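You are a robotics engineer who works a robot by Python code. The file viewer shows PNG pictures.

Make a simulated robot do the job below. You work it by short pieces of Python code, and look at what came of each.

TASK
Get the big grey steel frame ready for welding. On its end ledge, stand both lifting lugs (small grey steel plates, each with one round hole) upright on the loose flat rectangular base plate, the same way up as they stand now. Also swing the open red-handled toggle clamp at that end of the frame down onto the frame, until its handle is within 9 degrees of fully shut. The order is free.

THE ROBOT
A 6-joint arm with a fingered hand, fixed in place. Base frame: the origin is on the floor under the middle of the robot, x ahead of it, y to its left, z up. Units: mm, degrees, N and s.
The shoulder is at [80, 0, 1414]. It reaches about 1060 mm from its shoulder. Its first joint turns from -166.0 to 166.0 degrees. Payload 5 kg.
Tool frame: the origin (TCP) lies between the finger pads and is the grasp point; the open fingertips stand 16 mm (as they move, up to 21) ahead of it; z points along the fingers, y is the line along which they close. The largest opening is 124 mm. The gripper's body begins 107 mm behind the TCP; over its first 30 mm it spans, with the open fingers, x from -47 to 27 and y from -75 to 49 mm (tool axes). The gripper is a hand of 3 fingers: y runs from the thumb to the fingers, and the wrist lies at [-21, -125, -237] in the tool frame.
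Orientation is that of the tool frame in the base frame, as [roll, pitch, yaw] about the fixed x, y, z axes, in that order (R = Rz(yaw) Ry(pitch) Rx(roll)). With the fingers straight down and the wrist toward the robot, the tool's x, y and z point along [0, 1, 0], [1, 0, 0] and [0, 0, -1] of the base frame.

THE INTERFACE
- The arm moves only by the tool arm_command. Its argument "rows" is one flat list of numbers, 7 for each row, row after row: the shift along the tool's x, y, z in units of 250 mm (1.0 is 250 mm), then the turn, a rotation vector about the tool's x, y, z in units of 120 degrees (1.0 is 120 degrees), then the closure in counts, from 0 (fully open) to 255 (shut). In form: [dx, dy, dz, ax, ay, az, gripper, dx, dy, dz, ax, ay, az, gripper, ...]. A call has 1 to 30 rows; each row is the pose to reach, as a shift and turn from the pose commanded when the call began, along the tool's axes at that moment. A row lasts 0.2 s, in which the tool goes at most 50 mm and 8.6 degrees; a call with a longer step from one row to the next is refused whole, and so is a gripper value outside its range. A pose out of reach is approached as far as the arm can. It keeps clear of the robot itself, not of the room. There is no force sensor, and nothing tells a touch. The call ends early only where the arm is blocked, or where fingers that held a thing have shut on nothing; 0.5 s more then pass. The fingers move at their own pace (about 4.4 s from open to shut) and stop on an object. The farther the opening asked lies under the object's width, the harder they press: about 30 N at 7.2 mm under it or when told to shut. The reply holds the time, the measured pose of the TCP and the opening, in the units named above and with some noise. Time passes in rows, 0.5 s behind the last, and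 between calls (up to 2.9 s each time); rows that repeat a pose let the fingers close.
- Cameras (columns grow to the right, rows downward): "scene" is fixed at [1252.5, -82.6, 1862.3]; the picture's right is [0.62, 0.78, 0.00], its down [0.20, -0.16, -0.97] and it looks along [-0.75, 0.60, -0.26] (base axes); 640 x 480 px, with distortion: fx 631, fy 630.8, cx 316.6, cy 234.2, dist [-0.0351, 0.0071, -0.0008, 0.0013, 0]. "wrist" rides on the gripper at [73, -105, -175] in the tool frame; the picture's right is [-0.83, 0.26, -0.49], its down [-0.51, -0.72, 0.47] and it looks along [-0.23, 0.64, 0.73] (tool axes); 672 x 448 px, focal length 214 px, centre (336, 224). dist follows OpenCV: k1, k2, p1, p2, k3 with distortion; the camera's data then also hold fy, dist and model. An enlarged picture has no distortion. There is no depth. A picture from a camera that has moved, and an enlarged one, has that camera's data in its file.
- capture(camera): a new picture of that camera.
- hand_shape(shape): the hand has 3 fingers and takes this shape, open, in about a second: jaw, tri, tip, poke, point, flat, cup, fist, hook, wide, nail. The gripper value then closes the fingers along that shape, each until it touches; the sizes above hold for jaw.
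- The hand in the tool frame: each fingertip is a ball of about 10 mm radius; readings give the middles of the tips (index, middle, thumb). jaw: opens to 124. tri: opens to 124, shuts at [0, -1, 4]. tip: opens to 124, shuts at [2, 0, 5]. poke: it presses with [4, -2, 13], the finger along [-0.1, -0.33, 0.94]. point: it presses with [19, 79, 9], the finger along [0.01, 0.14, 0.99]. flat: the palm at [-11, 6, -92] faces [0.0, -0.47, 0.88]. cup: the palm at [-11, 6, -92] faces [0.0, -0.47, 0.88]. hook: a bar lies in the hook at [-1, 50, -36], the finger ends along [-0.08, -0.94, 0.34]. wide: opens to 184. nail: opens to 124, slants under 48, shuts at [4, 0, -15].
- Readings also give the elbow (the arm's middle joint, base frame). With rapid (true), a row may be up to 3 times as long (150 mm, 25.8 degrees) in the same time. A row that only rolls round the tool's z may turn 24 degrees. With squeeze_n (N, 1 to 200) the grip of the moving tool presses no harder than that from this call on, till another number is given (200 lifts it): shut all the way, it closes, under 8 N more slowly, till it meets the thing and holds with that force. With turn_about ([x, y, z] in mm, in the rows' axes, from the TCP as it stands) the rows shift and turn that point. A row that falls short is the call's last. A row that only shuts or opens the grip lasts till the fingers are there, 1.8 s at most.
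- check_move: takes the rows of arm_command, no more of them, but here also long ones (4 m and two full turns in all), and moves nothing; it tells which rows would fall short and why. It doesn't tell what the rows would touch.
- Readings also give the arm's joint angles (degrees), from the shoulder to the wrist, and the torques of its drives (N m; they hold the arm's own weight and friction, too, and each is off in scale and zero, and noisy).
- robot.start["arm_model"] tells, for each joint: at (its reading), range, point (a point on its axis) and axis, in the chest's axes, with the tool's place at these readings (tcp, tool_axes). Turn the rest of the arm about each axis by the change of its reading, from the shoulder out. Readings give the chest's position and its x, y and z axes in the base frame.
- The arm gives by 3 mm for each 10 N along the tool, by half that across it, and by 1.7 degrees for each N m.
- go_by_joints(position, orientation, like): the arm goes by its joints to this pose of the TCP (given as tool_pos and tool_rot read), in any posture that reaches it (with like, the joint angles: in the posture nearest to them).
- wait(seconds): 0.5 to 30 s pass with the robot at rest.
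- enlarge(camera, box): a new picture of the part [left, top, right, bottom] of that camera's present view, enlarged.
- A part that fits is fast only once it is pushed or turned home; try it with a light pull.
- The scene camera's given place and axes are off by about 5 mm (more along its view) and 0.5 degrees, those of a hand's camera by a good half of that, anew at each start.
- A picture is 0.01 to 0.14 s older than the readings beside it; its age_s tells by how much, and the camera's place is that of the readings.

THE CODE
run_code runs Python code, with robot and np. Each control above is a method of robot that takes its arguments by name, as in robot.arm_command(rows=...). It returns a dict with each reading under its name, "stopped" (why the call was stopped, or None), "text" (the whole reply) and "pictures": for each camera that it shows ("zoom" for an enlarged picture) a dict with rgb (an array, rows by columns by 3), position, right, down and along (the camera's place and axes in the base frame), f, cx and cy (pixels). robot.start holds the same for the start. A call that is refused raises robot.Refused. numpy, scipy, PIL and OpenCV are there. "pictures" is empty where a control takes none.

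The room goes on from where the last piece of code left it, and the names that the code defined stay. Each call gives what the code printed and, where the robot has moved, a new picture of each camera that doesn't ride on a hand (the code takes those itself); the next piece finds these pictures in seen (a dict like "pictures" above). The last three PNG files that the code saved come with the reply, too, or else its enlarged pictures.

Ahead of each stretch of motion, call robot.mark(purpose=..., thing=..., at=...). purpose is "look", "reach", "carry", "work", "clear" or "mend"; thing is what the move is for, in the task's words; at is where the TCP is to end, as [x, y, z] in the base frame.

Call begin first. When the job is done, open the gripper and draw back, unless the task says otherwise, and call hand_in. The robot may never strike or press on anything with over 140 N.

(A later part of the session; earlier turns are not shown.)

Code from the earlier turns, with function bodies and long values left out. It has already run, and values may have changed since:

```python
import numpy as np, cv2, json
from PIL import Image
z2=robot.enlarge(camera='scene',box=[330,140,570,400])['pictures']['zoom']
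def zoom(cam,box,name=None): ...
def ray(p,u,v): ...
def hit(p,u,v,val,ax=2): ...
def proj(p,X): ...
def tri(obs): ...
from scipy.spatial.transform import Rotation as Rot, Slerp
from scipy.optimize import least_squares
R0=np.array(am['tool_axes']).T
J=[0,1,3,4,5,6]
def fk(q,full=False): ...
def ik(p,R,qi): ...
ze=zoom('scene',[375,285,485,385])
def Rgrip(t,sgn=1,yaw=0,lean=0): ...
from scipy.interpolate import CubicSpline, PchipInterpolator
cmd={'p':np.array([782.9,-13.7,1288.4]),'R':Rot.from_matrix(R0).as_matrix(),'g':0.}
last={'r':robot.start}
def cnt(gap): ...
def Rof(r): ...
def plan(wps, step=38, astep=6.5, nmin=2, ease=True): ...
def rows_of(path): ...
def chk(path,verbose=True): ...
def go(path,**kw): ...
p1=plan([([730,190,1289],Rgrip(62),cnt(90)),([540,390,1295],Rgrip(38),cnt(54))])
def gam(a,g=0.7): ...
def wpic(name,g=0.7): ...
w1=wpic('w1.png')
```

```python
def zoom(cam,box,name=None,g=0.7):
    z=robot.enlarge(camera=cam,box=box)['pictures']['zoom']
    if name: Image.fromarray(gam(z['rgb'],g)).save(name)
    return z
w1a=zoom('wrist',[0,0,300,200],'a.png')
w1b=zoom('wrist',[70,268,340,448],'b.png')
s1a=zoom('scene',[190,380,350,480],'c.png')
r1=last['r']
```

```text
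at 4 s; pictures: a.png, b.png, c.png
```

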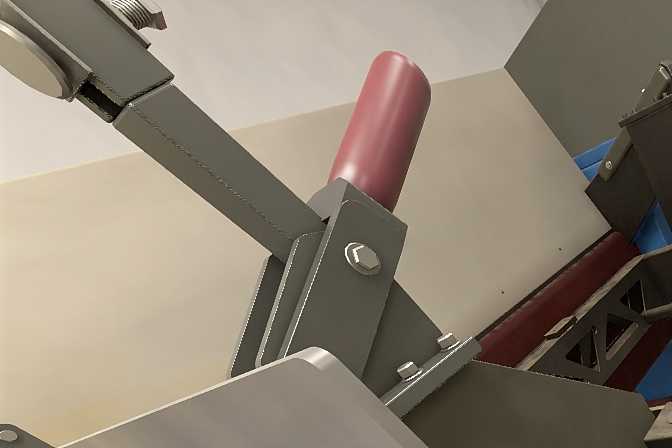

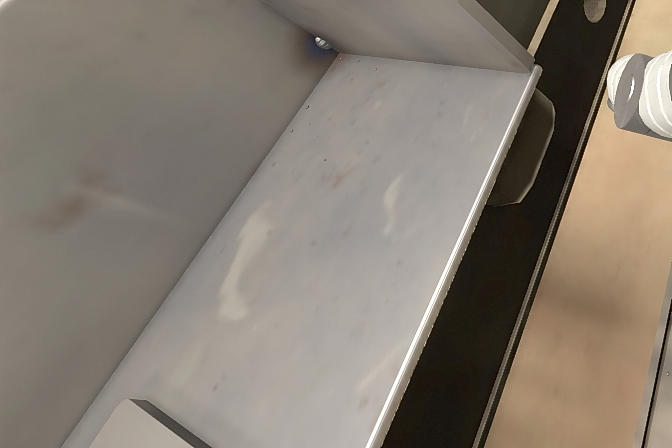

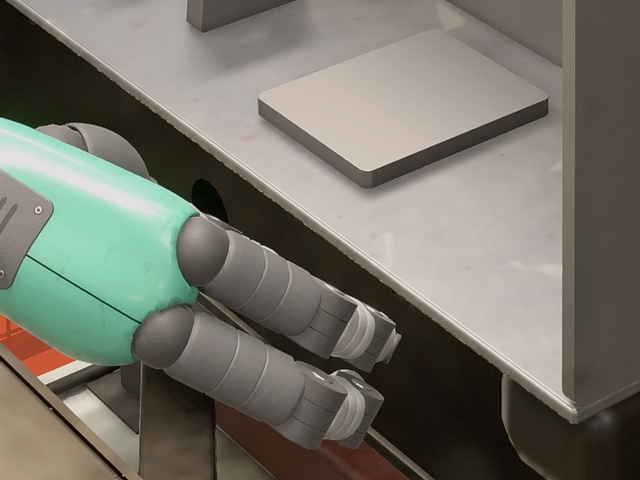

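```python
print('ledge corner',tri([(w1b,539,66),(s1a,576,412)]))
print('plate back right top',tri([(w1b,126,396),(s1a,553,96)]))
print('link bolt',tri([(w1a,365,258),(ze,300,221)]))
print('bolt1',tri([(w1a,406,368),(ze,242,346)]))
print('bolt2',tri([(w1a,446,339),(ze,326,385)]))
print('base corner',tri([(w1a,473,337),(ze,336,431)]))
print('handle end',tri([(w1a,405,66),(z2,468,302)]))
print('wall top corner',tri([(w1a,318,347),(z2,104,356)]))
Rm=Rof(r1)
for t in r1['fingertips']:
    X=np.array(r1['tool_pos'])+Rm@np.array(t); print(X,proj(s1a,X),proj(w1,X)*2)
```

```text
ledge corner (array([ 546.8,  518.6, 1199.4]), [0.1817976666548284, 0.18179766665482897])
plate back right top (array([ 351.2,  667.7, 1212.3]), [0.401375277953382, 0.4013752779533188])
link bolt (array([ 653.6,  612.7, 1461.1]), [2.0200557477773255, 2.020055747776834])
bolt1 (array([ 627. ,  617. , 1405.1]), [2.156217979429516, 2.156217979429296])
bolt2 (array([ 663.7,  617.4, 1404.8]), [2.4321541108081863, 2.4321541108080984])
base corner (array([ 676. ,  608.8, 1397. ]), [1.6286943856084417, 1.6286943856088107])
handle end (array([ 807.5,  647.7, 1544.5]), [1.889436950398964, 1.8894369503991388])
wall top corner (array([ 544.8,  516.5, 1445.1]), [2.7292142550617595, 2.729214255061492])
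[ 571.3  398.6 1296.6] [377.6 344.1] [677.3 480.4]
[ 573.6  385.1 1278.5] [352.7 402.2] [710.9 497.2]
[ 504.9  392.3 1291.2] [267.6 284.4] [656.7 601.1]
at 4 s; pictures: none, as the robot has not moved
```

```python
ZL=1201.
sl=zoom('scene',[195,310,285,378],'a.png')
sp=zoom('scene',[245,360,335,428],'b.png')
p2=plan([([330,455,1298],Rgrip(39),cnt(54)),([149,538,1296],Rgrip(40),cnt(54))])
chk(p2)
```

```text
[ 528.6  392.7 1295.3] [ -30.7   30.9  134.7   14.  -105.5   60.8] 0.0 elb [ 292.1  126.1 1078.2] wr [ 403.9  192.6 1424.8] 144
[ 505.9  398.5 1295.8] [ -33.4   30.1  137.4   11.7 -107.3   61.8] 0.0 elb [ 282.3  133.4 1075. ] wr [ 381.2  198.6 1425.7] 144
[ 472.1  407.8 1296.6] [ -37.9   29.2  141.     7.6 -109.9   63.1] 0.0 elb [ 266.8  145.5 1071.1] wr [ 347.4  208.3 1427. ] 144
[ 438.6  417.8 1297.1] [ -43.1   28.5  144.     2.8 -112.3   64. ] 0.0 elb [ 250.   158.9 1068.4] wr [ 313.9  218.6 1428.1] 144
[ 405.4  428.5 1297.6] [ -48.9   28.1  146.4   -2.7 -114.4   64.6] 0.0 elb [ 231.3  173.2 1066.5] wr [ 280.6  229.6 1429.1] 144
[ 372.4  439.7 1297.9] [ -55.2   27.9  147.    -8.7 -115.    65. ] 7.6 elb [ 210.7  187.8 1065.7] wr [ 252.1  247.4 1428.8] 144
[ 339.7  451.4 1298. ] [ -62.2   27.7  147.   -15.7 -115.    65.5] 14.6 elb [ 186.3  201.3 1065. ] wr [ 220.8  266.6 1427.8] 144
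[ 307.2  463.8 1298. ] [ -69.5   27.5  147.   -23.2 -115.    66. ] 16.8 elb [ 159.4  212.3 1064.3] wr [ 185.7  282.4 1426.9] 144
[ 275.   477.  1297.8] [ -76.6   27.4  147.   -30.1 -115.    66.6] 14.2 elb [ 132.4  219.7 1063.8] wr [ 150.   293.3 1426.2] 144
[ 243.1  491.2 1297.6] [ -83.    27.2  147.   -35.9 -115.    67.4] 8.2 elb [ 107.3  223.3 1063.2] wr [ 116.6  299.3 1425.4] 144
[ 211.5  506.1 1297.2] [ -89.    27.8  145.7  -41.1 -115.    68.5] 5.0 elb [  84.1  228.6 1065.6] wr [  85.6  309.8 1426.8] 144
[ 180.1  521.7 1296.7] [ -94.4   29.1  142.9  -45.8 -115.    70. ] 2.2 elb [  61.7  235.8 1070.9] wr [  54.8  325.7 1429.9] 144
[ 159.3  532.5 1296.2] [ -97.7   30.1  140.8  -48.5 -115.    71.2] 0.2 elb [  47.5  240.2 1075. ] wr [  34.6  336.8 1432.1] 144
[ 149.  538. 1296.] [ -99.3   30.5  139.6  -49.7 -114.7   72. ] 0.0 elb [  40.7  241.3 1076.5] wr [  24.3  342.4 1432.3] 144
would fall short: row 6, 7, 8, 9, 10, 11, 12, 13, 14 (row 6: joint 3, 5 at its end (1 is at the shoulder); short by 32.0 mm and 0.0 degrees; another posture of the arm reaches the last pose)
fingertips at the last pose, as now bent (base frame): [[182.0, 546.0, 1299.0], [184.0, 531.0, 1281.0], [116.0, 540.0, 1293.0]]
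at 4 s; pictures: scene, a.png, b.png
```

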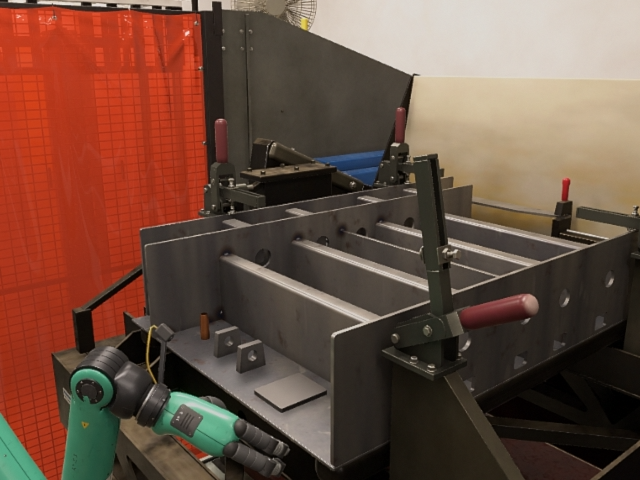

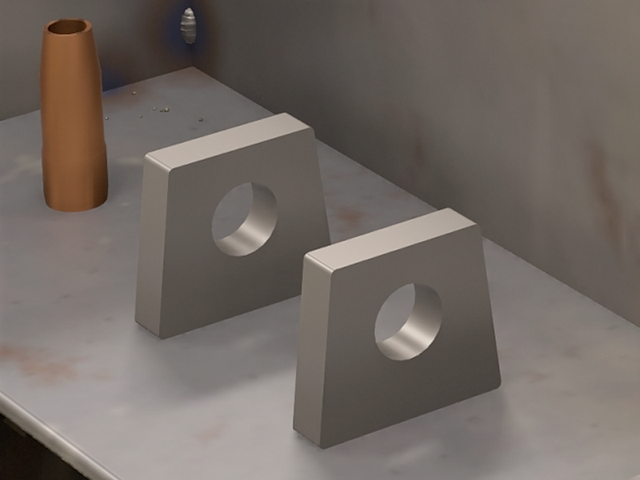

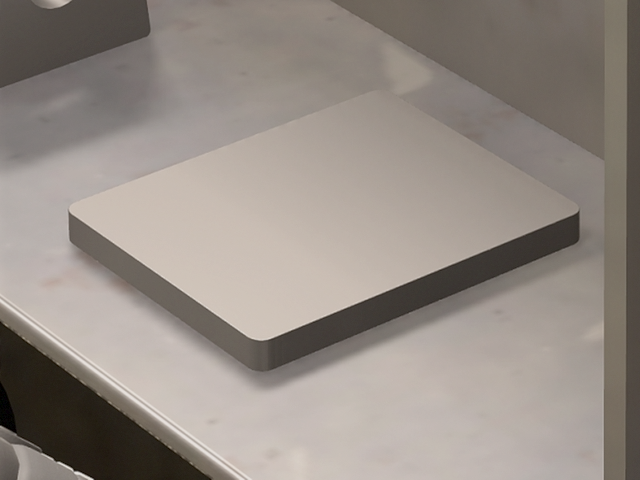

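```python
for nm,pts,top,hole in (('lugL',[(135,320),(161,338)],[(169,168),(314,127)],[(245,220),(213,228),(277,210),(247,183)]),('lugR',[(293,429),(321,448),(502,385)],[(331,271),(480,224)],[(408,321),(375,330),(442,312),(410,283)])):
    B=[hit(sl,*p,ZL) for p in pts]; print(nm,B,[hit(sl,*t,B[1][0],0) for t in top+hole])
print('nozzle',hit(sl,76,196,ZL),hit(sl,67,26,hit(sl,76,196,ZL)[0],0))
print('plate',[hit(sp,*p,ZL+10) for p in [(63,207),(259,345),(587,210),(380,87)]])
p2=plan([([420,468,1291],Rgrip(37),cnt(54)),([300,528,1287],Rgrip(37),cnt(54)),([149,548,1284],Rgrip(38),cnt(54))])
chk(p2)
```

```text
lugL [array([  42.5,  573.8, 1201. ]), array([  59.6,  573.9, 1201. ])] [array([  59.6,  579.7, 1260.5]), array([  59.6,  635.5, 1259.9]), array([  59.6,  607.5, 1233.9]), array([  59.6,  595.2, 1234.5]), array([  59.6,  619.9, 1233.9]), array([  59.6,  608.8, 1246.9])]
lugR [array([ 142.1,  574.2, 1201. ]), array([ 158.6,  574.4, 1201. ]), array([ 158.4,  643.3, 1201. ])] [array([ 158.6,  580.2, 1260.1]), array([ 158.6,  636.2, 1259.9]), array([ 158.6,  608. , 1234.5]), array([ 158.6,  595.6, 1235.2]), array([ 158.6,  620.9, 1233.7]), array([ 158.6,  609.2, 1247.3])]
nozzle [ -57.8  607.  1201. ] [ -57.8  606.8 1266.1]
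plate [array([ 251.2,  548.9, 1211. ]), array([ 350.4,  549.4, 1211. ]), array([ 349.4,  669.1, 1211. ]), array([ 249.7,  667.6, 1211. ])]
[ 530.3  397.1 1294.7] [ -31.1   30.9  134.2   13.7 -104.9   60.9] 0.0 elb [ 291.3  127.5 1078.3] wr [ 405.6  196.5 1423.6] 144
[ 510.7  410.9 1294. ] [ -34.4   30.1  135.7   10.8 -105.3   62.1] 0.0 elb [ 279.8  137.  1075. ] wr [ 386.   209.8 1422.1] 144
[ 481.   430.9 1293. ] [ -39.7   29.1  137.7    6.3 -105.8   63.7] 0.0 elb [ 261.8  150.8 1070.7] wr [ 356.2  229.1 1420. ] 144
[ 450.7  450.  1292. ] [ -45.2   28.2  139.3    1.3 -106.4   65.2] 0.0 elb [ 242.8  164.  1067.2] wr [ 326.   247.7 1418.2] 144
[ 419.9  468.  1291. ] [ -51.    27.6  140.5   -3.9 -106.9   66.5] 0.0 elb [ 223.1  176.6 1064.8] wr [ 295.2  265.6 1416.8] 144
[ 388.8  486.6 1289.9] [ -57.1   27.2  141.1   -9.5 -107.2   67.8] 0.0 elb [ 202.4  188.9 1063.3] wr [ 264.   284.1 1415.7] 144
[ 357.1  505.  1288.8] [ -63.3   27.1  141.   -15.2 -107.3   69.1] 0.0 elb [ 180.8  200.1 1062.6] wr [ 232.4  302.6 1414.6] 144
[ 324.8  520.4 1287.7] [ -69.3   26.9  140.9  -20.7 -107.4   70.5] 0.0 elb [ 158.8  208.9 1062.1] wr [ 200.   317.9 1413.5] 144
[ 291.4  529.9 1286.8] [ -75.2   26.7  141.   -26.1 -107.9   71.7] 0.0 elb [ 136.8  214.6 1061.3] wr [ 166.7  327.4 1412.6] 144
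[ 257.1  536.8 1286. ] [ -81.1   26.7  141.1  -31.5 -108.5   72.8] 0.0 elb [ 114.2  218.9 1061. ] wr [ 132.4  334.6 1412.2] 144
[ 222.   542.6 1285.2] [ -87.1   26.8  140.6  -37.  -109.2   74. ] 0.0 elb [  91.2  222.2 1061.6] wr [  97.2  340.9 1412.3] 144
[ 185.9  546.5 1284.6] [ -93.1   27.2  139.9  -42.5 -109.9   75.1] 0.0 elb [  67.7  224.3 1063. ] wr [  61.2  345.5 1412.7] 144
[ 161.4  547.8 1284.2] [ -97.1   27.4  139.2  -46.1 -110.5   75.9] 0.0 elb [  51.9  224.7 1064.1] wr [  36.6  347.3 1413.1] 144
[ 149.  548. 1284.] [ -99.1   27.6  138.8  -47.9 -110.8   76.3] 0.0 elb [  43.9  224.6 1064.8] wr [  24.2  347.8 1413.4] 144
every row is in reach
fingertips at the last pose, as now bent (base frame): [[182.0, 556.0, 1287.0], [184.0, 542.0, 1269.0], [116.0, 550.0, 1281.0]]
at 4 s; pictures: scene
```

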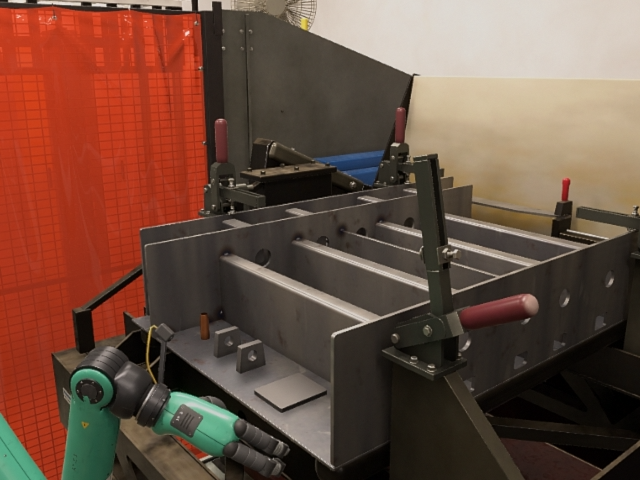

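```python
robot.mark(purpose='reach',thing='nearer lifting lug',at=[150,592,1247])
r2=go(p2)
w2=wpic('w2.png',0.85)
for X in ([150,608,1230],[51,608,1230],[300,608,1211]): print(proj(w2,X))
c=proj(w2,[150,608,1230]); 
w2a=zoom('wrist',[int(c[0]-75),int(c[1]-50),int(c[0]+75),int(c[1]+50)],'a.png',0.85)
c=proj(w2,[300,608,1211]); 
w2b=zoom('wrist',[int(c[0]-75),int(c[1]-50),int(c[0]+75),int(c[1]+50)],'b.png',0.85)
```

```text
stopped None
time: 6.8
tool_pos: [147.2, 546.6, 1285.9]
tool_rot: [180.0, -52.0, 89.8]
finger_gap: 53.0
shape: jaw
fingertips: [[8.0, 36.2, 5.4], [-15.6, 37.1, 5.6], [-0.4, -36.7, 3.0]]
joint angles: [-99.4, 28.0, 0.0, 138.9, -48.4, -111.1, 76.1]
joint torques: [-0.09, 14.52, -0.97, 5.17, -0.24, 1.43, 0.0]
elbow: [42.2, 228.9, 1065.3]
joints allow a turn about the tool's z of: [0.0, -40.0]
chest position: [0.2, 0.5, 1413.8]
chest axes: [[1.0, 0.0, 0.0], [0.0, 1.0, -0.0001], [0.0, 0.0001, 1.0]]
err [-1.8 -1.4  1.9] [-0.  -0.  -0.2]
[310.9 289.4]
[277.6 381.1]
[343.4 218. ]
at 7 s; pictures: scene, w2.png, a.png, b.png
```

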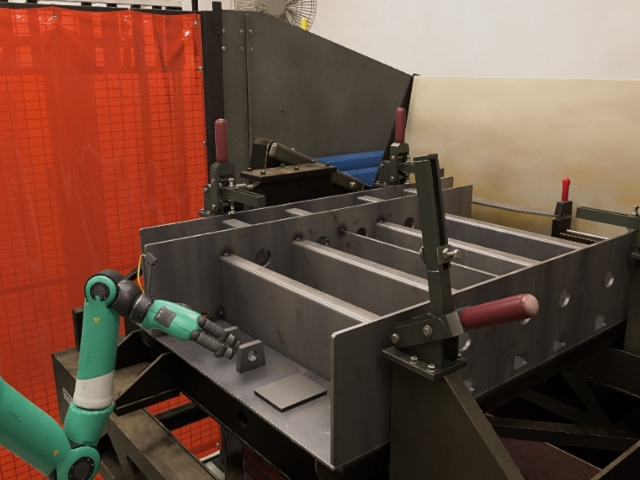

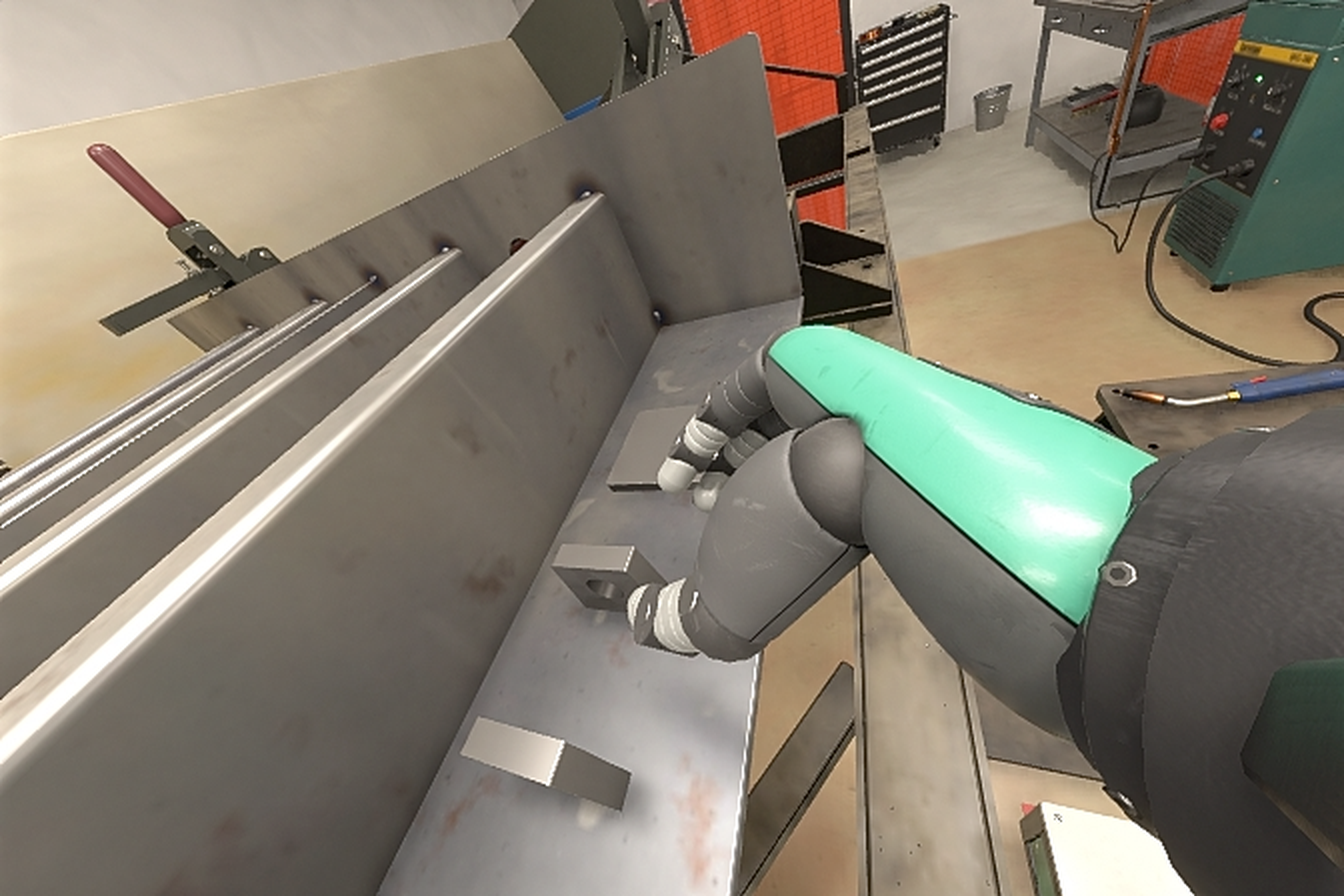

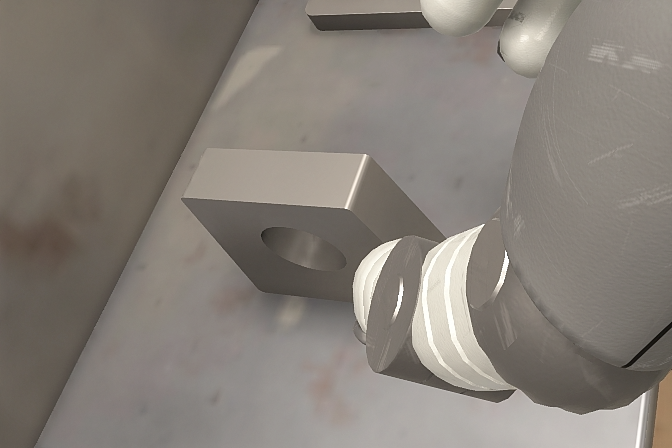

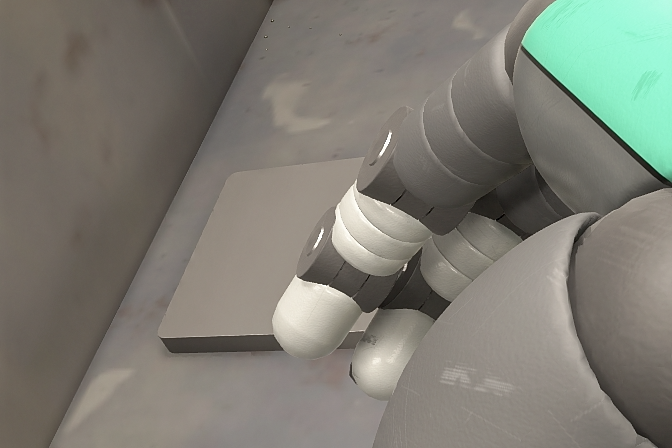

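```python
rc=robot.capture(camera='wrist'); print(rc['text'])
print('R front-right top',tri([(w2a,368,153),(sl,331,271)]))
print('R front-left top',tri([(w2a,347,208),(sl,304,254)]))
print('R back-right top',tri([(w2a,207,148),(sl,480,223)]))
print('R back-left top',tri([(w2a,180,198),(sl,450,207)]))
print('L front-right top',tri([(w2,565/2-.25,740/2-.25),(sl,169,168)]))
print('L front-left top',tri([(w2,551/2-.25,786/2-.25),(sl,144,154)]))
print('L back-right top',tri([(w2,479/2-.25,716/2-.25),(sl,314,127)]))
print('L front-right bottom',tri([(w2,631/2-.25,771/2-.25),(sl,161,338)]))
print('L front-left bottom',tri([(w2,622/2-.25,810/2-.25),(sl,135,320)]))
print('plate back-left',tri([(w2b,156,338),(sp,380,87)]))
print('plate back-right',tri([(w2b,228,173),(sp,587,210),(w1b,126,396)]))
print(w2['position'],w2a['position'],rc['pictures']['wrist']['position'])
s2=zoom('scene',[120,280,280,400],'a.png')
```

```text
taken
R front-right top (array([ 155.4,  584.2, 1259.6]), [2.360035390817037, 2.3600353908170493])
R front-left top (array([ 139.4,  584.3, 1259.6]), [2.5082832545292324, 2.508283254529281])
R back-right top (array([ 155.5,  639.1, 1259.3]), [1.1664360186767866, 1.1664360186770901])
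R back-left top (array([ 139.1,  638.8, 1259.6]), [1.7511572171482144, 1.751157217148276])
L front-right top (array([  57.7,  583. , 1260.8]), [2.5498516598474774, 2.5498516598473175])
L front-left top (array([  41.7,  582.5, 1260.1]), [2.278053031946348, 2.2780530319465853])
L back-right top (array([  57.6,  637.9, 1259.9]), [1.6297550555187905, 1.6297550555188904])
L front-right bottom (array([  57.8,  577.9, 1201. ]), [3.0643933630694047, 3.0643933630692652])
L front-left bottom (array([  41.9,  577. , 1201.6]), [2.915232611716396, 2.9152326117166028])
plate back-left (array([ 245.9,  671.5, 1209.5]), [1.3933541217988157, 1.3933541217985654])
plate back-right (array([ 347.1,  674.5, 1207.9]), [2.2408170668559175, 2.6929932508157624, 2.7691338420585705])
[  42.2  454.2 1451.3] [  42.2  454.2 1451.3] [  42.2  454.2 1451.3]
at 7 s; pictures: a.png
```

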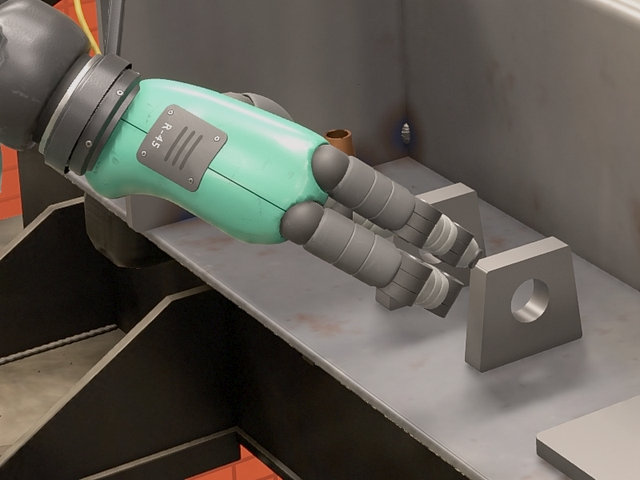

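```python
def tipsW(r): return [np.array(r['tool_pos'])+Rof(r)@np.array(t) for t in r['fingertips']]
for X in tipsW(r2): print(X,proj(w2b,X),proj(w2a,X),proj(s2,X))
OBS={
 'ledgec':[(w1b,539,66),(s1a,576,412)],
 'link':[(w1a,365,258),(ze,300,221)],
 'bolt1':[(w1a,406,368),(ze,242,346)],
 'bolt2':[(w1a,446,339),(ze,326,385)],
 'basec':[(w1a,473,337),(ze,336,431)],
 'Rfr':[(w2a,368,153),(sl,331,271)],
 'Rfl':[(w2a,347,208),(sl,304,254)],
 'Rbr':[(w2a,207,148),(sl,480,223)],
 'Rbl':[(w2a,180,198),(sl,450,207)],
 'Lfr':[(w2,565/2-.25,740/2-.25),(sl,169,168)],
 'Lfl':[(w2,551/2-.25,786/2-.25),(sl,144,154)],
 'Lbr':[(w2,479/2-.25,716/2-.25),(sl,314,127)],
 'Lfrb':[(w2,631/2-.25,771/2-.25),(sl,161,338)],
 'Lflb':[(w2,622/2-.25,810/2-.25),(sl,135,320)],
 'Pbl':[(w2b,156,338),(sp,380,87)],
 'Pbr':[(w2b,228,173),(sp,587,210),(w1b,126,396)],
}
KNOWN=[(w2b,308,324,tipsW(r2)[0],1.5),(w2b,385,368,tipsW(r2)[1],1.5)]
def isscene(p): return p['position'][0]>1200
def corr(p,x):
    d=x[:6] if isscene(p) else x[6:12]
    M=np.c_[p['right'],p['down'],p['along']]
    M2=M@Rot.from_rotvec(np.radians(d[3:])).as_matrix()
    o=dict(p);o['position']=p['position']+M@d[:3];o['right'],o['down'],o['along']=M2.T
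    return o
def ba():
    names=list(OBS);X0=np.array([tri(OBS[n])[0] for n in names])
    def f(x):
        res=list(x[:12]/np.array([4,4,7,.4,.4,.4,2.5,2.5,4,.25,.25,.25]))
        X=x[12:].reshape(-1,3)
        for n,Xi in zip(names,X):
            for p,u,v in OBS[n]:
                o,d=ray(corr(p,x),u,v);res+=list(np.cross(Xi-o,d)/0.8)
        for p,u,v,Xi,sg in KNOWN:
            o,d=ray(corr(p,x),u,v);res+=list(np.cross(Xi-o,d)/sg)
        return np.array(res)
    r=least_squares(f,np.r_[np.zeros(12),X0.ravel()])
    print('cal',np.round(r.x[:12],2).tolist(),'rms',np.sqrt(np.mean(r.fun[12:]**2)))
    PT=dict(zip(names,r.x[12:].reshape(-1,3)))
    for n in names: print(n,PT[n])
    return r.x[:12],PT
cal,PT=ba()
C=lambda p:corr(p,cal)
print('plate',[hit(C(sp),*p,PT['Pbl'][2]) for p in [(63,207),(259,345),(587,210),(380,87)]])
```

```text
[ 183.4  555.7 1288.9] [315.3 321.4] [463.2  -1.2] [470.5 251.2]
[ 184.3  541.3 1270.2] [392.8 364.6] [540.7  42. ] [449.4 291.1]
[ 110.5  548.8 1283.7] [262.9 617.6] [410.8 295. ] [391.1 219.2]
cal [-0.14, 3.4, -2.37, 0.07, 0.31, 0.33, 0.97, -0.73, -2.33, 0.05, 0.12, 0.13] rms 0.22797660026530614
ledgec [ 549.1  521.1 1195.8]
link [ 658.3  614.6 1460.7]
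bolt1 [ 631.3  619.4 1404.1]
bolt2 [ 668.4  619.3 1403.9]
basec [ 680.8  610.5 1396. ]
Rfr [ 158.5  587.3 1257.1]
Rfl [ 142.2  587.7 1256.9]
Rbr [ 158.7  643.2 1256.6]
Rbl [ 142.   643.2 1256.8]
Lfr [  58.3  587.6 1257.3]
Lfl [  41.8  587.4 1256.5]
Lbr [  58.2  643.9 1256.1]
Lfrb [  58.5  581.6 1197.8]
Lflb [  42.3  580.9 1198.3]
Pbl [ 250.2  674.4 1207. ]
Pbr [ 349.7  676.  1206.8]
plate [array([ 250.5,  555.3, 1207. ]), array([ 350.7,  554.7, 1207. ]), array([ 350.9,  674.6, 1207. ]), array([ 250.3,  674.2, 1207. ])]
at 7 s; pictures: none, as the robot has not moved
```

```python
RG=Rgrip(40); GR=np.array([150.3,599.3,1246.5])
robot.mark(purpose='reach',thing='nearer lifting lug',at=GR.tolist())
p3=plan([(GR,RG,cnt(54))],step=22)+[(GR,RG,255.)]
chk(p3)
r3=go(p3)
w3=wpic('w3.png',0.85)
w3a=zoom('wrist',[255,220,405,320],'a.png',0.85)
s3=zoom('scene',[195,310,285,378],'b.png')
print(tipsW(r3))
```

```text
[ 149.1  553.7 1279.8] [ -98.9   27.4  137.8  -47.5 -110.1   77.1] 0.0 elb [  44.8  223.6 1064.1] wr [  24.4  354.  1410. ] 144
[ 149.4  565.1 1271.5] [ -98.6   27.1  135.8  -46.6 -108.8   78.5] 0.0 elb [  46.4  222.1 1062.9] wr [  24.7  366.4 1403.2] 144
[ 149.9  582.2 1259. ] [ -98.1   26.9  132.6  -45.5 -106.9   80.6] 0.0 elb [  48.5  220.8 1062. ] wr [  25.1  385.  1393. ] 144
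[ 150.2  593.6 1250.7] [ -97.8   26.9  130.5  -44.9 -105.6   81.8] 0.0 elb [  49.6  220.7 1061.8] wr [  25.4  397.5 1386.2] 144
[ 150.3  599.3 1246.5] [ -97.7   26.9  129.4  -44.6 -105.    82.4] 0.0 elb [  50.2  220.8 1061.8] wr [  25.5  403.7 1382.8] 144
[ 150.3  599.3 1246.5] [ -97.7   26.9  129.4  -44.6 -105.    82.4] 0.0 elb [  50.2  220.8 1061.8] wr [  25.5  403.7 1382.8] 255
every row is in reach
fingertips at the last pose, as now bent (base frame): [[186.0, 608.0, 1249.0], [187.0, 593.0, 1231.0], [113.0, 602.0, 1244.0]]
stopped None
time: 10.9
tool_pos: [148.0, 597.8, 1245.2]
tool_rot: [179.9, -50.1, 89.9]
finger_gap: 13.3
shape: jaw
fingertips: [[8.0, 15.7, 4.1], [-14.5, 16.1, 4.8], [1.1, -15.3, 3.2]]
joint angles: [-98.1, 26.7, 0.0, 129.5, -45.1, -105.0, 82.6]
joint torques: [-0.44, 15.84, -0.21, 8.24, -0.74, 1.31, -0.13]
elbow: [51.0, 218.0, 1060.3]
joints allow a turn about the tool's z of: [10.0, -190.0]
chest position: [0.2, 0.5, 1413.8]
chest axes: [[1.0, 0.0, 0.0], [0.0, 1.0, -0.0001], [0.0, 0.0001, 1.0]]
err [-2.3 -1.5 -1.3] [ 0.1 -0.1 -0.2]
[array([ 163.7,  606. , 1248.7]), array([ 164.1,  592.1, 1231. ]), array([ 132.7,  601. , 1244. ])]
at 11 s; pictures: scene, w3.png, a.png, b.png
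```

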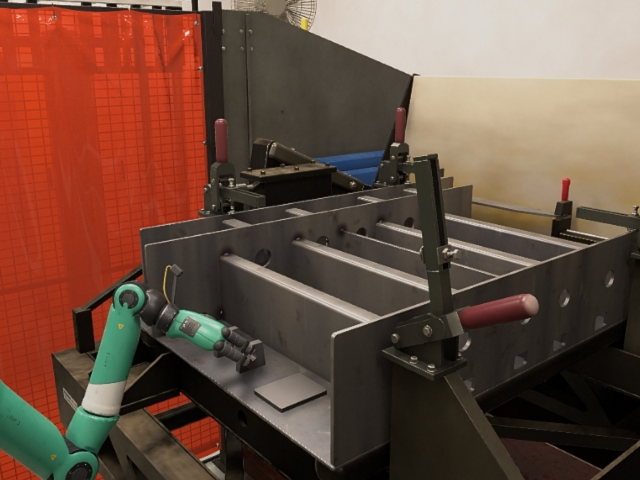

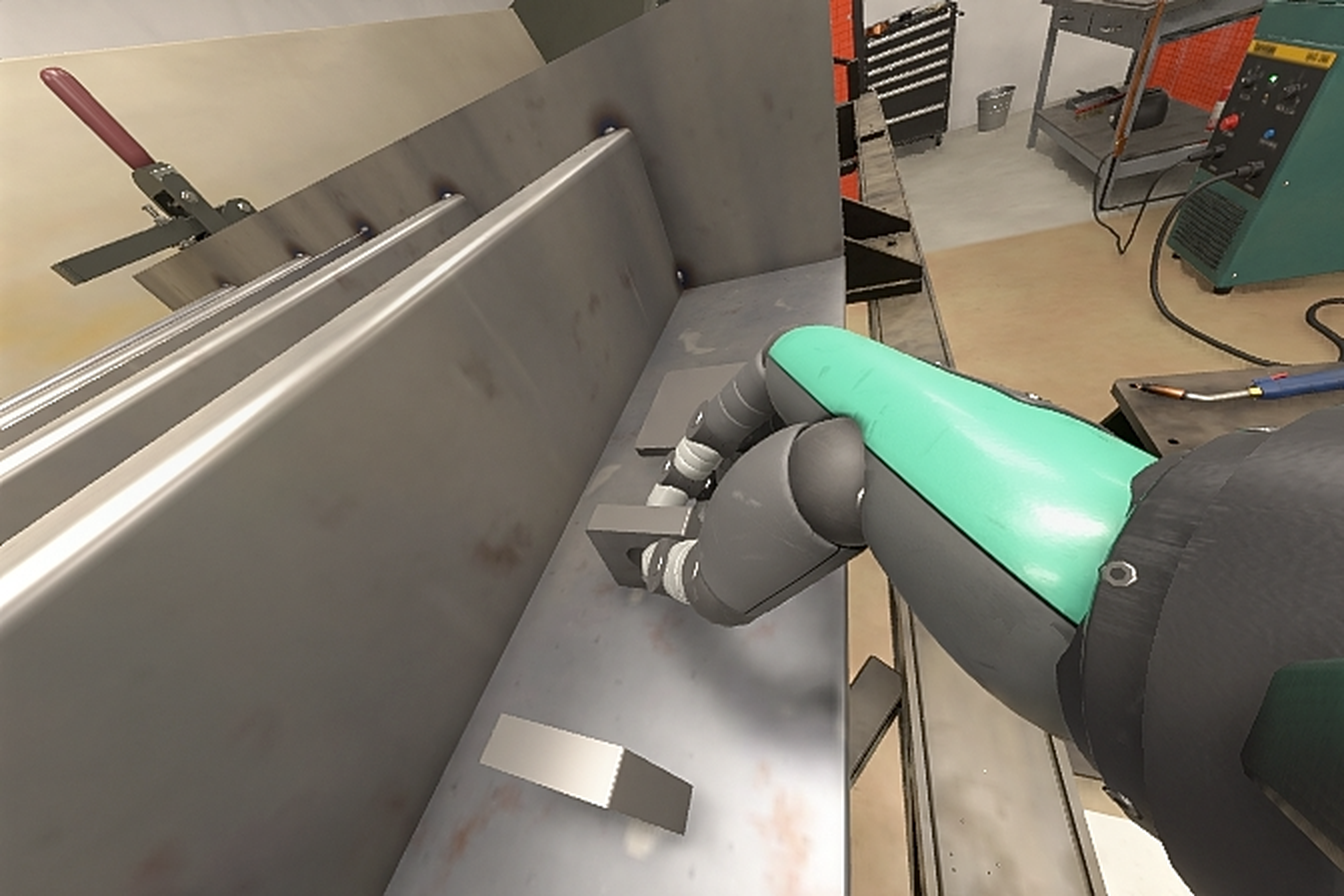

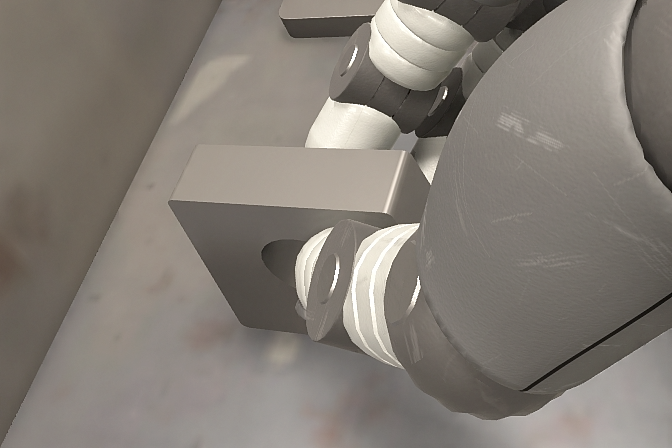

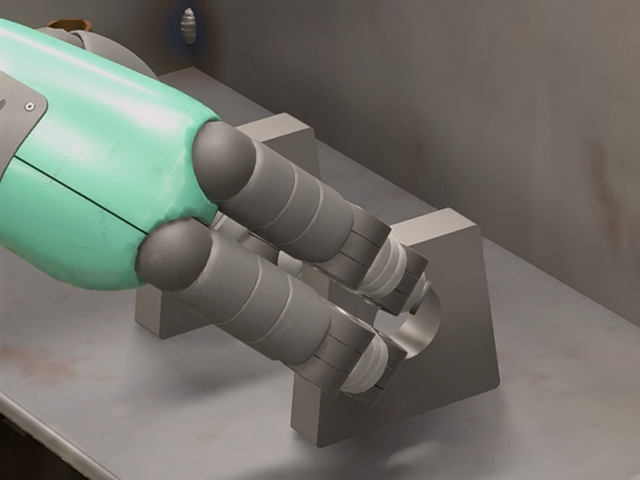

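```python
w3b=zoom('wrist',[300,185,405,255],'a.png',0.7)
s3b=zoom('scene',[215,330,265,368],'b.png',0.6)
```

```text
at 11 s; pictures: a.png, b.png
```

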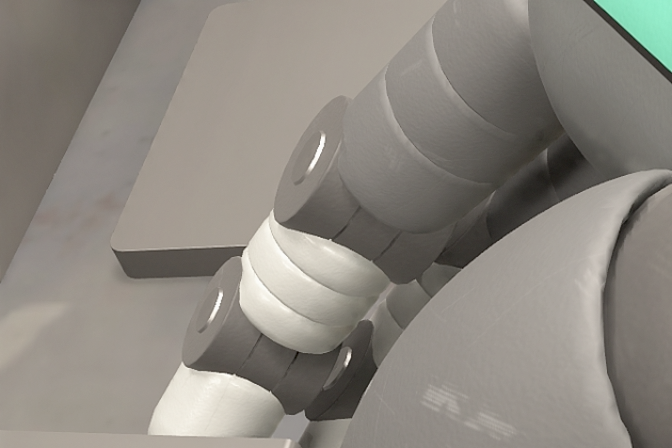

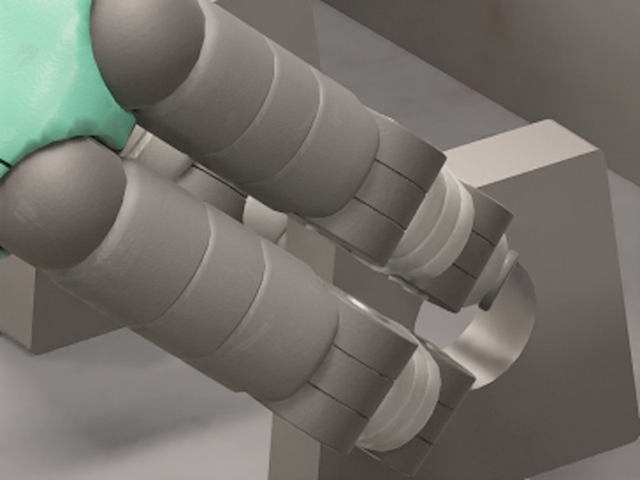

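```python
T=lambda X,r:Rof(r).T@(np.array(X)-np.array(r['tool_pos']))
for nm,o in {'iPIP':[(C(w3b),309,158),(C(s3b),397,128)],'iDIP':[(C(w3b),209,310),(C(s3b),480,193)],'mDIP':[(C(w3b),338,368),(C(s3b),440,355)]}.items():
    X,e=tri(o); print(nm,X,e,T(X,r3))
print('lug back top right',tri([(C(w3a),197,144),(C(s3),478,223)]),'left',tri([(C(w3a),166,200),(C(s3),447,207)]))
```

```text
iPIP [ 186.4  581.9 1287.7] [0.610868027403614, 0.6108680274038422] [ 22.5  38.5 -39.4]
iDIP [ 176.9  604.  1265.4] [0.9542349960695966, 0.9542349960698787] [19.5 28.9 -8.1]
mDIP [ 184.1  590.2 1241.6] [0.8116310145330873, 0.8116310145332903] [-7.6 36.1 -3.5]
lug back top right (array([ 158.8,  641.8, 1256.6]), [0.8693034892382466, 0.8693034892381878]) left (array([ 142.1,  641.8, 1257. ]), [0.0002558072179298673, 0.000255807217765501])
at 11 s; pictures: none, as the robot has not moved
```

```python
P1=np.array([331.,609.,1256.5])
robot.mark(purpose='carry',thing='nearer lifting lug onto the base plate',at=P1.tolist())
p4=plan([(GR+[3,0,24],RG,255.),(GR+[45,2,40],RG,255.),(P1+[-30,-1,28],RG,255.),(P1+[0,0,9],RG,255.)],step=22)
chk(p4)
r4=go(p4)
w4=wpic('w4.png',0.85)
w4a=zoom('wrist',[255,220,405,320],'a.png',0.85)
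s4=zoom('scene',[245,345,335,413],'b.png')
```

```text
[ 150.6  599.3 1254.9] [ -97.6   28.   129.5  -44.8 -105.8   81.5] 0.0 elb [  49.4  227.7 1066.3] wr [  25.9  403.7 1391.2] 255
[ 152.7  599.3 1268.5] [ -97.4   29.9  129.6  -45.  -107.2   80. ] 0.0 elb [  49.1  238.9 1073.9] wr [  27.9  403.7 1404.8] 255
[ 165.2  599.8 1279.7] [ -95.6   31.4  129.8  -43.8 -108.    78.3] 0.0 elb [  55.6  248.5 1080.4] wr [  40.4  404.2 1415.9] 255
[ 189.1  601.  1286.1] [ -92.2   32.2  129.9  -41.1 -107.9   76.8] 0.0 elb [  70.1  254.7 1084.3] wr [  64.3  405.4 1422.4] 255
[ 210.1  602.2 1286.5] [ -89.2   32.4  129.7  -38.4 -107.3   76.1] 0.0 elb [  83.3  255.5 1084.8] wr [  85.4  406.6 1422.7] 255
[ 231.5  603.6 1286.3] [ -86.2   32.5  129.3  -35.8 -106.5   75.5] 0.0 elb [  96.7  255.7 1085.3] wr [ 106.8  408.  1422.6] 255
[ 253.3  605.1 1286. ] [ -83.2   32.7  128.7  -33.1 -105.7   74.9] 0.0 elb [ 110.2  255.5 1086.1] wr [ 128.5  409.6 1422.3] 255
[ 274.6  606.6 1285.5] [ -80.3   32.9  127.9  -30.5 -104.7   74.4] 0.0 elb [ 123.3  254.9 1087.1] wr [ 149.9  411.  1421.8] 255
[ 295.   607.7 1284.8] [ -77.7   33.1  127.1  -28.1 -103.7   73.9] 0.0 elb [ 135.5  253.8 1088.2] wr [ 170.2  412.1 1421. ] 255
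[ 313.6  608.5 1279.7] [ -75.2   32.8  126.2  -25.8 -102.2   73.7] 0.0 elb [ 145.7  249.4 1086.7] wr [ 188.9  412.9 1416. ] 255
[ 325.3  608.9 1270.4] [ -73.7   31.8  125.6  -24.4 -100.5   73.9] 0.0 elb [ 150.6  242.1 1082.2] wr [ 200.6  413.3 1406.7] 255
[ 331.   609.  1265.5] [-73.   31.3 125.3 -23.7 -99.7  74. ] 0.0 elb [ 152.7  238.3 1080. ] wr [ 206.3  413.4 1401.8] 255
every row is in reach
fingertips at the last pose, as now bent (base frame): [[347.0, 617.0, 1268.0], [347.0, 603.0, 1250.0], [316.0, 612.0, 1264.0]]
stopped None
time: 13.8
tool_pos: [333.5, 610.3, 1266.3]
tool_rot: [179.9, -49.9, 90.0]
finger_gap: 12.8
shape: jaw
fingertips: [[8.0, 15.7, 4.1], [-15.9, 14.7, 4.8], [-0.1, -13.3, 3.3]]
joint angles: [-72.9, 31.5, 0.0, 125.0, -23.8, -99.6, 73.9]
joint torques: [-1.26, 19.46, -0.81, 10.47, -0.49, 2.27, 0.23]
elbow: [155.4, 240.2, 1080.8]
joints allow a turn about the tool's z of: [20.0, -180.0]
chest position: [0.3, 0.6, 1413.8]
chest axes: [[1.0, 0.0, 0.0], [0.0, 1.0, -0.0002], [0.0, 0.0002, 1.0]]
err [2.5 1.3 0.8] [-0.1 -0.1 -0.1]
at 14 s; pictures: scene, w4.png, a.png, b.png
```

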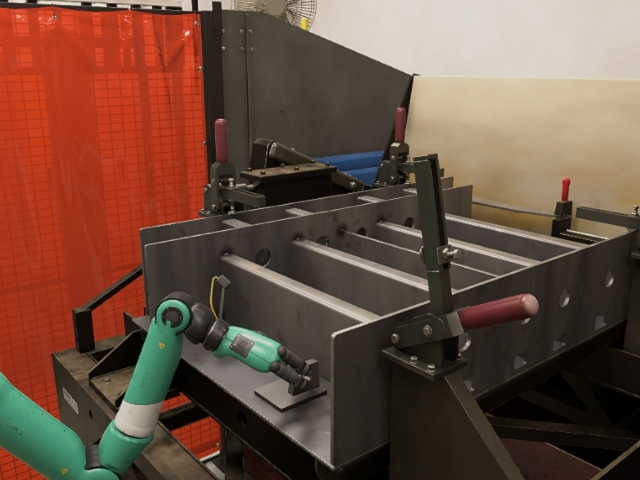

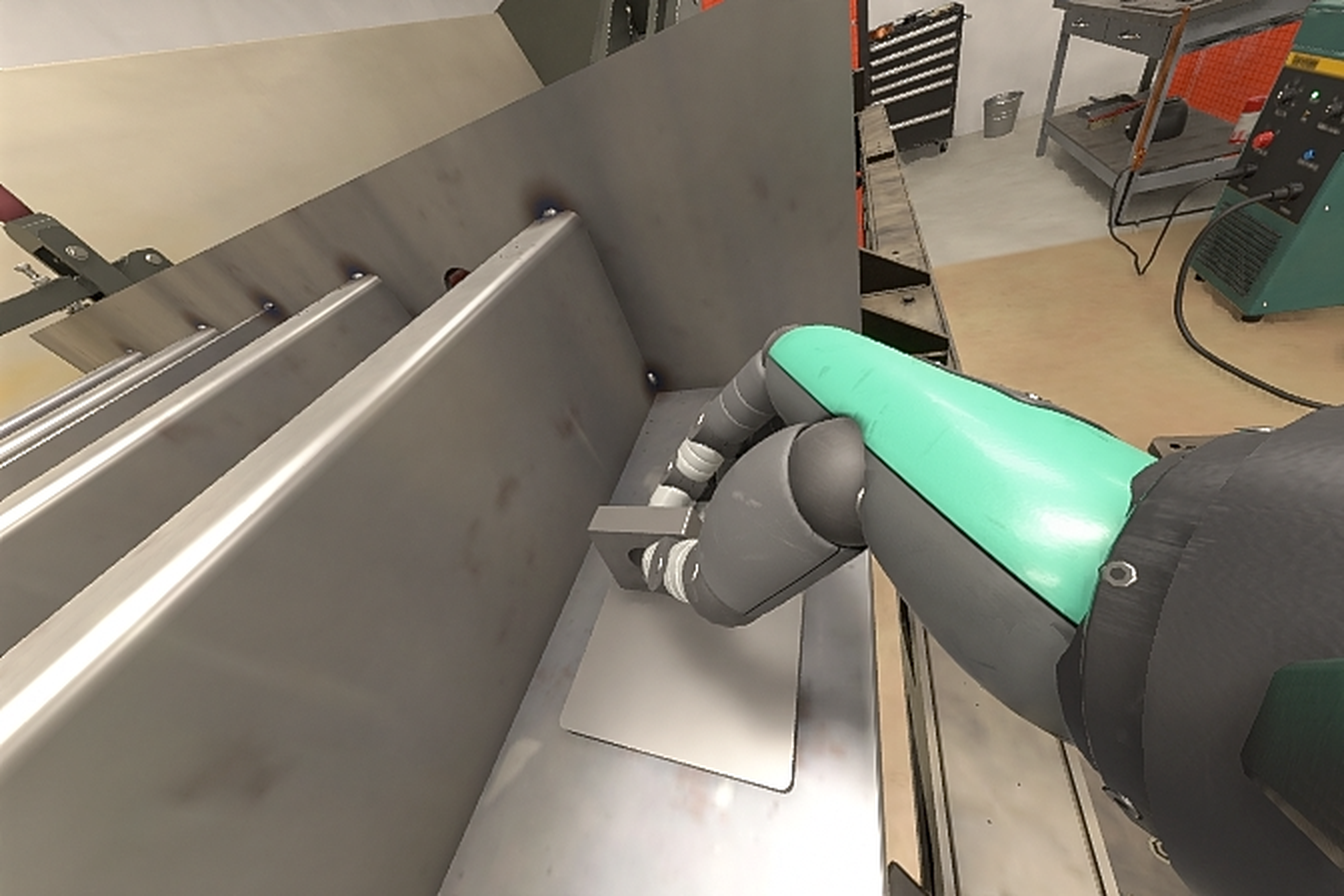

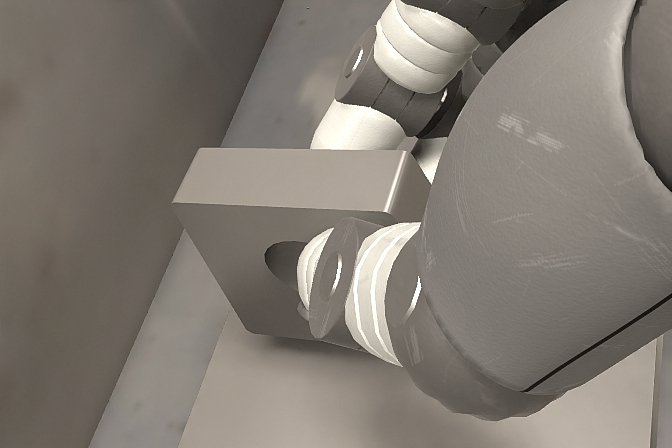

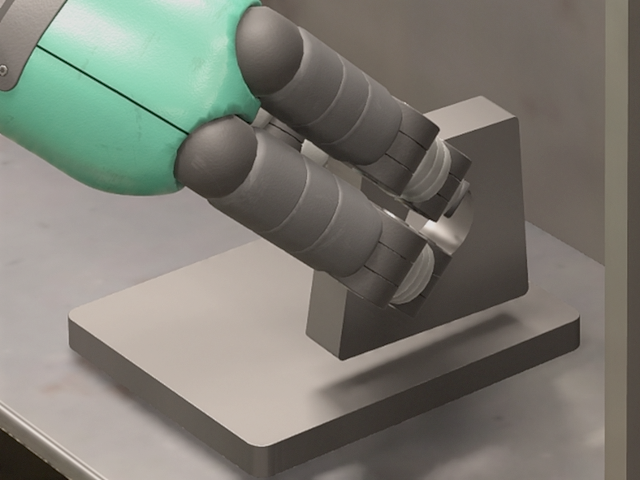

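```python
LM={'btr':(8,28,59.5),'btl':(-8,28,59.5),'ftr':(8,-28,59.5),'ftl':(-8,-28,59.5),'bbr':(8,34.7,0.3),'bbl':(-8,34.7,0.3),'fbr':(8,-34.7,0.3),'fbl':(-8,-34.7,0.3)}
def fitlug(obs,p0):
    def f(x):
        R=Rot.from_rotvec(np.radians(x[3:])).as_matrix();res=[]
        for p,k,u,v in obs:
            o,d=ray(C(p),u,v);res+=list(np.cross(x[:3]+R@np.array(LM[k])-o,d))
        return res
    r=least_squares(f,np.r_[p0,0,0,0]); print('foot',r.x[:3],'rot',r.x[3:],'rms',np.sqrt(np.mean(r.fun**2)).round(2)); return r.x
fitlug([(w2a,'ftr',368,153),(sl,'ftr',331,271),(w2a,'ftl',347,208),(sl,'ftl',304,254),(w2a,'btr',207,148),(sl,'btr',480,223),(w2a,'btl',180,198),(sl,'btl',450,207),(sl,'fbl',293,429),(sl,'fbr',321,448),(sl,'bbr',502,385),(w2a,'bbl',259,291)],[150,615,1197])
x=fitlug([(s4,'btr',517,117),(s4,'btl',482,95),(s4,'bbr',528,293),(s4,'fbr',339,361),(s4,'fbl',305,334),(w4a,'btr',200,147),(w4a,'btl',170,203),(w4a,'ftr',403,150),(w4a,'ftl',389,212),(w4a,'bbl',246,332)],[330,625,1217])
print('plate FL',tri([(C(w4),792/2,793/2),(C(s4),63,313)]),'BL',tri([(C(w4),558/2,726/2),(C(sp),380,87)]))
```

```text
foot [ 150.   615.6 1197.3] rot [0.1 0.4 0. ] rms 0.26
foot [ 331.   626.7 1216. ] rot [-1.6  2.4 -0.8] rms 0.46
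plate FL (array([ 248.9,  556. , 1205.9]), [0.41304902075581906, 0.41304902075563354]) BL (array([ 249. ,  675.5, 1206.3]), [0.3258907515034694, 0.32589075150339436])
at 14 s; pictures: none, as the robot has not moved
```

```python
Rc=Rot.from_rotvec(np.radians([1.6,-2.1,0.7])).as_matrix()
tgt=np.array([329,624.5,1206.3])+Rc@(np.array(r4['tool_pos'])-x[:3]); print(tgt)
robot.mark(purpose='carry',thing='nearer lifting lug onto the base plate',at=tgt.tolist())
p5=plan([(tgt,Rc@RG,255.)],step=8,nmin=3)+[(tgt,Rc@RG,cnt(52))]
r5=go(p5)
w5=wpic('w5.png',0.85)
w5a=zoom('wrist',[255,220,405,320],'a.png',0.85)
s5=zoom('scene',[245,345,335,413],'b.png')
```

```text
[ 329.9  606.7 1256.1]
stopped None
time: 16.1
tool_pos: [332.8, 606.7, 1256.2]
tool_rot: [176.6, -51.5, 93.4]
finger_gap: 51.6
shape: jaw
fingertips: [[9.0, 35.1, 5.1], [-16.0, 36.1, 5.1], [0.1, -36.4, 3.6]]
joint angles: [-72.9, 28.3, 0.0, 126.4, -23.6, -95.4, 74.0]
joint torques: [-0.45, 16.49, -0.94, 8.15, -0.19, 1.49, -0.14]
elbow: [147.7, 223.5, 1069.0]
joints allow a turn about the tool's z of: [30.0, -180.0]
chest position: [0.2, 0.5, 1413.8]
chest axes: [[1.0, 0.0, 0.0], [0.0, 1.0, -0.0001], [0.0, 0.0001, 1.0]]
err [2.9 0.  0.1] [-0.  -0.   0.1]
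at 16 s; pictures: scene, w5.png, a.png, b.png
```

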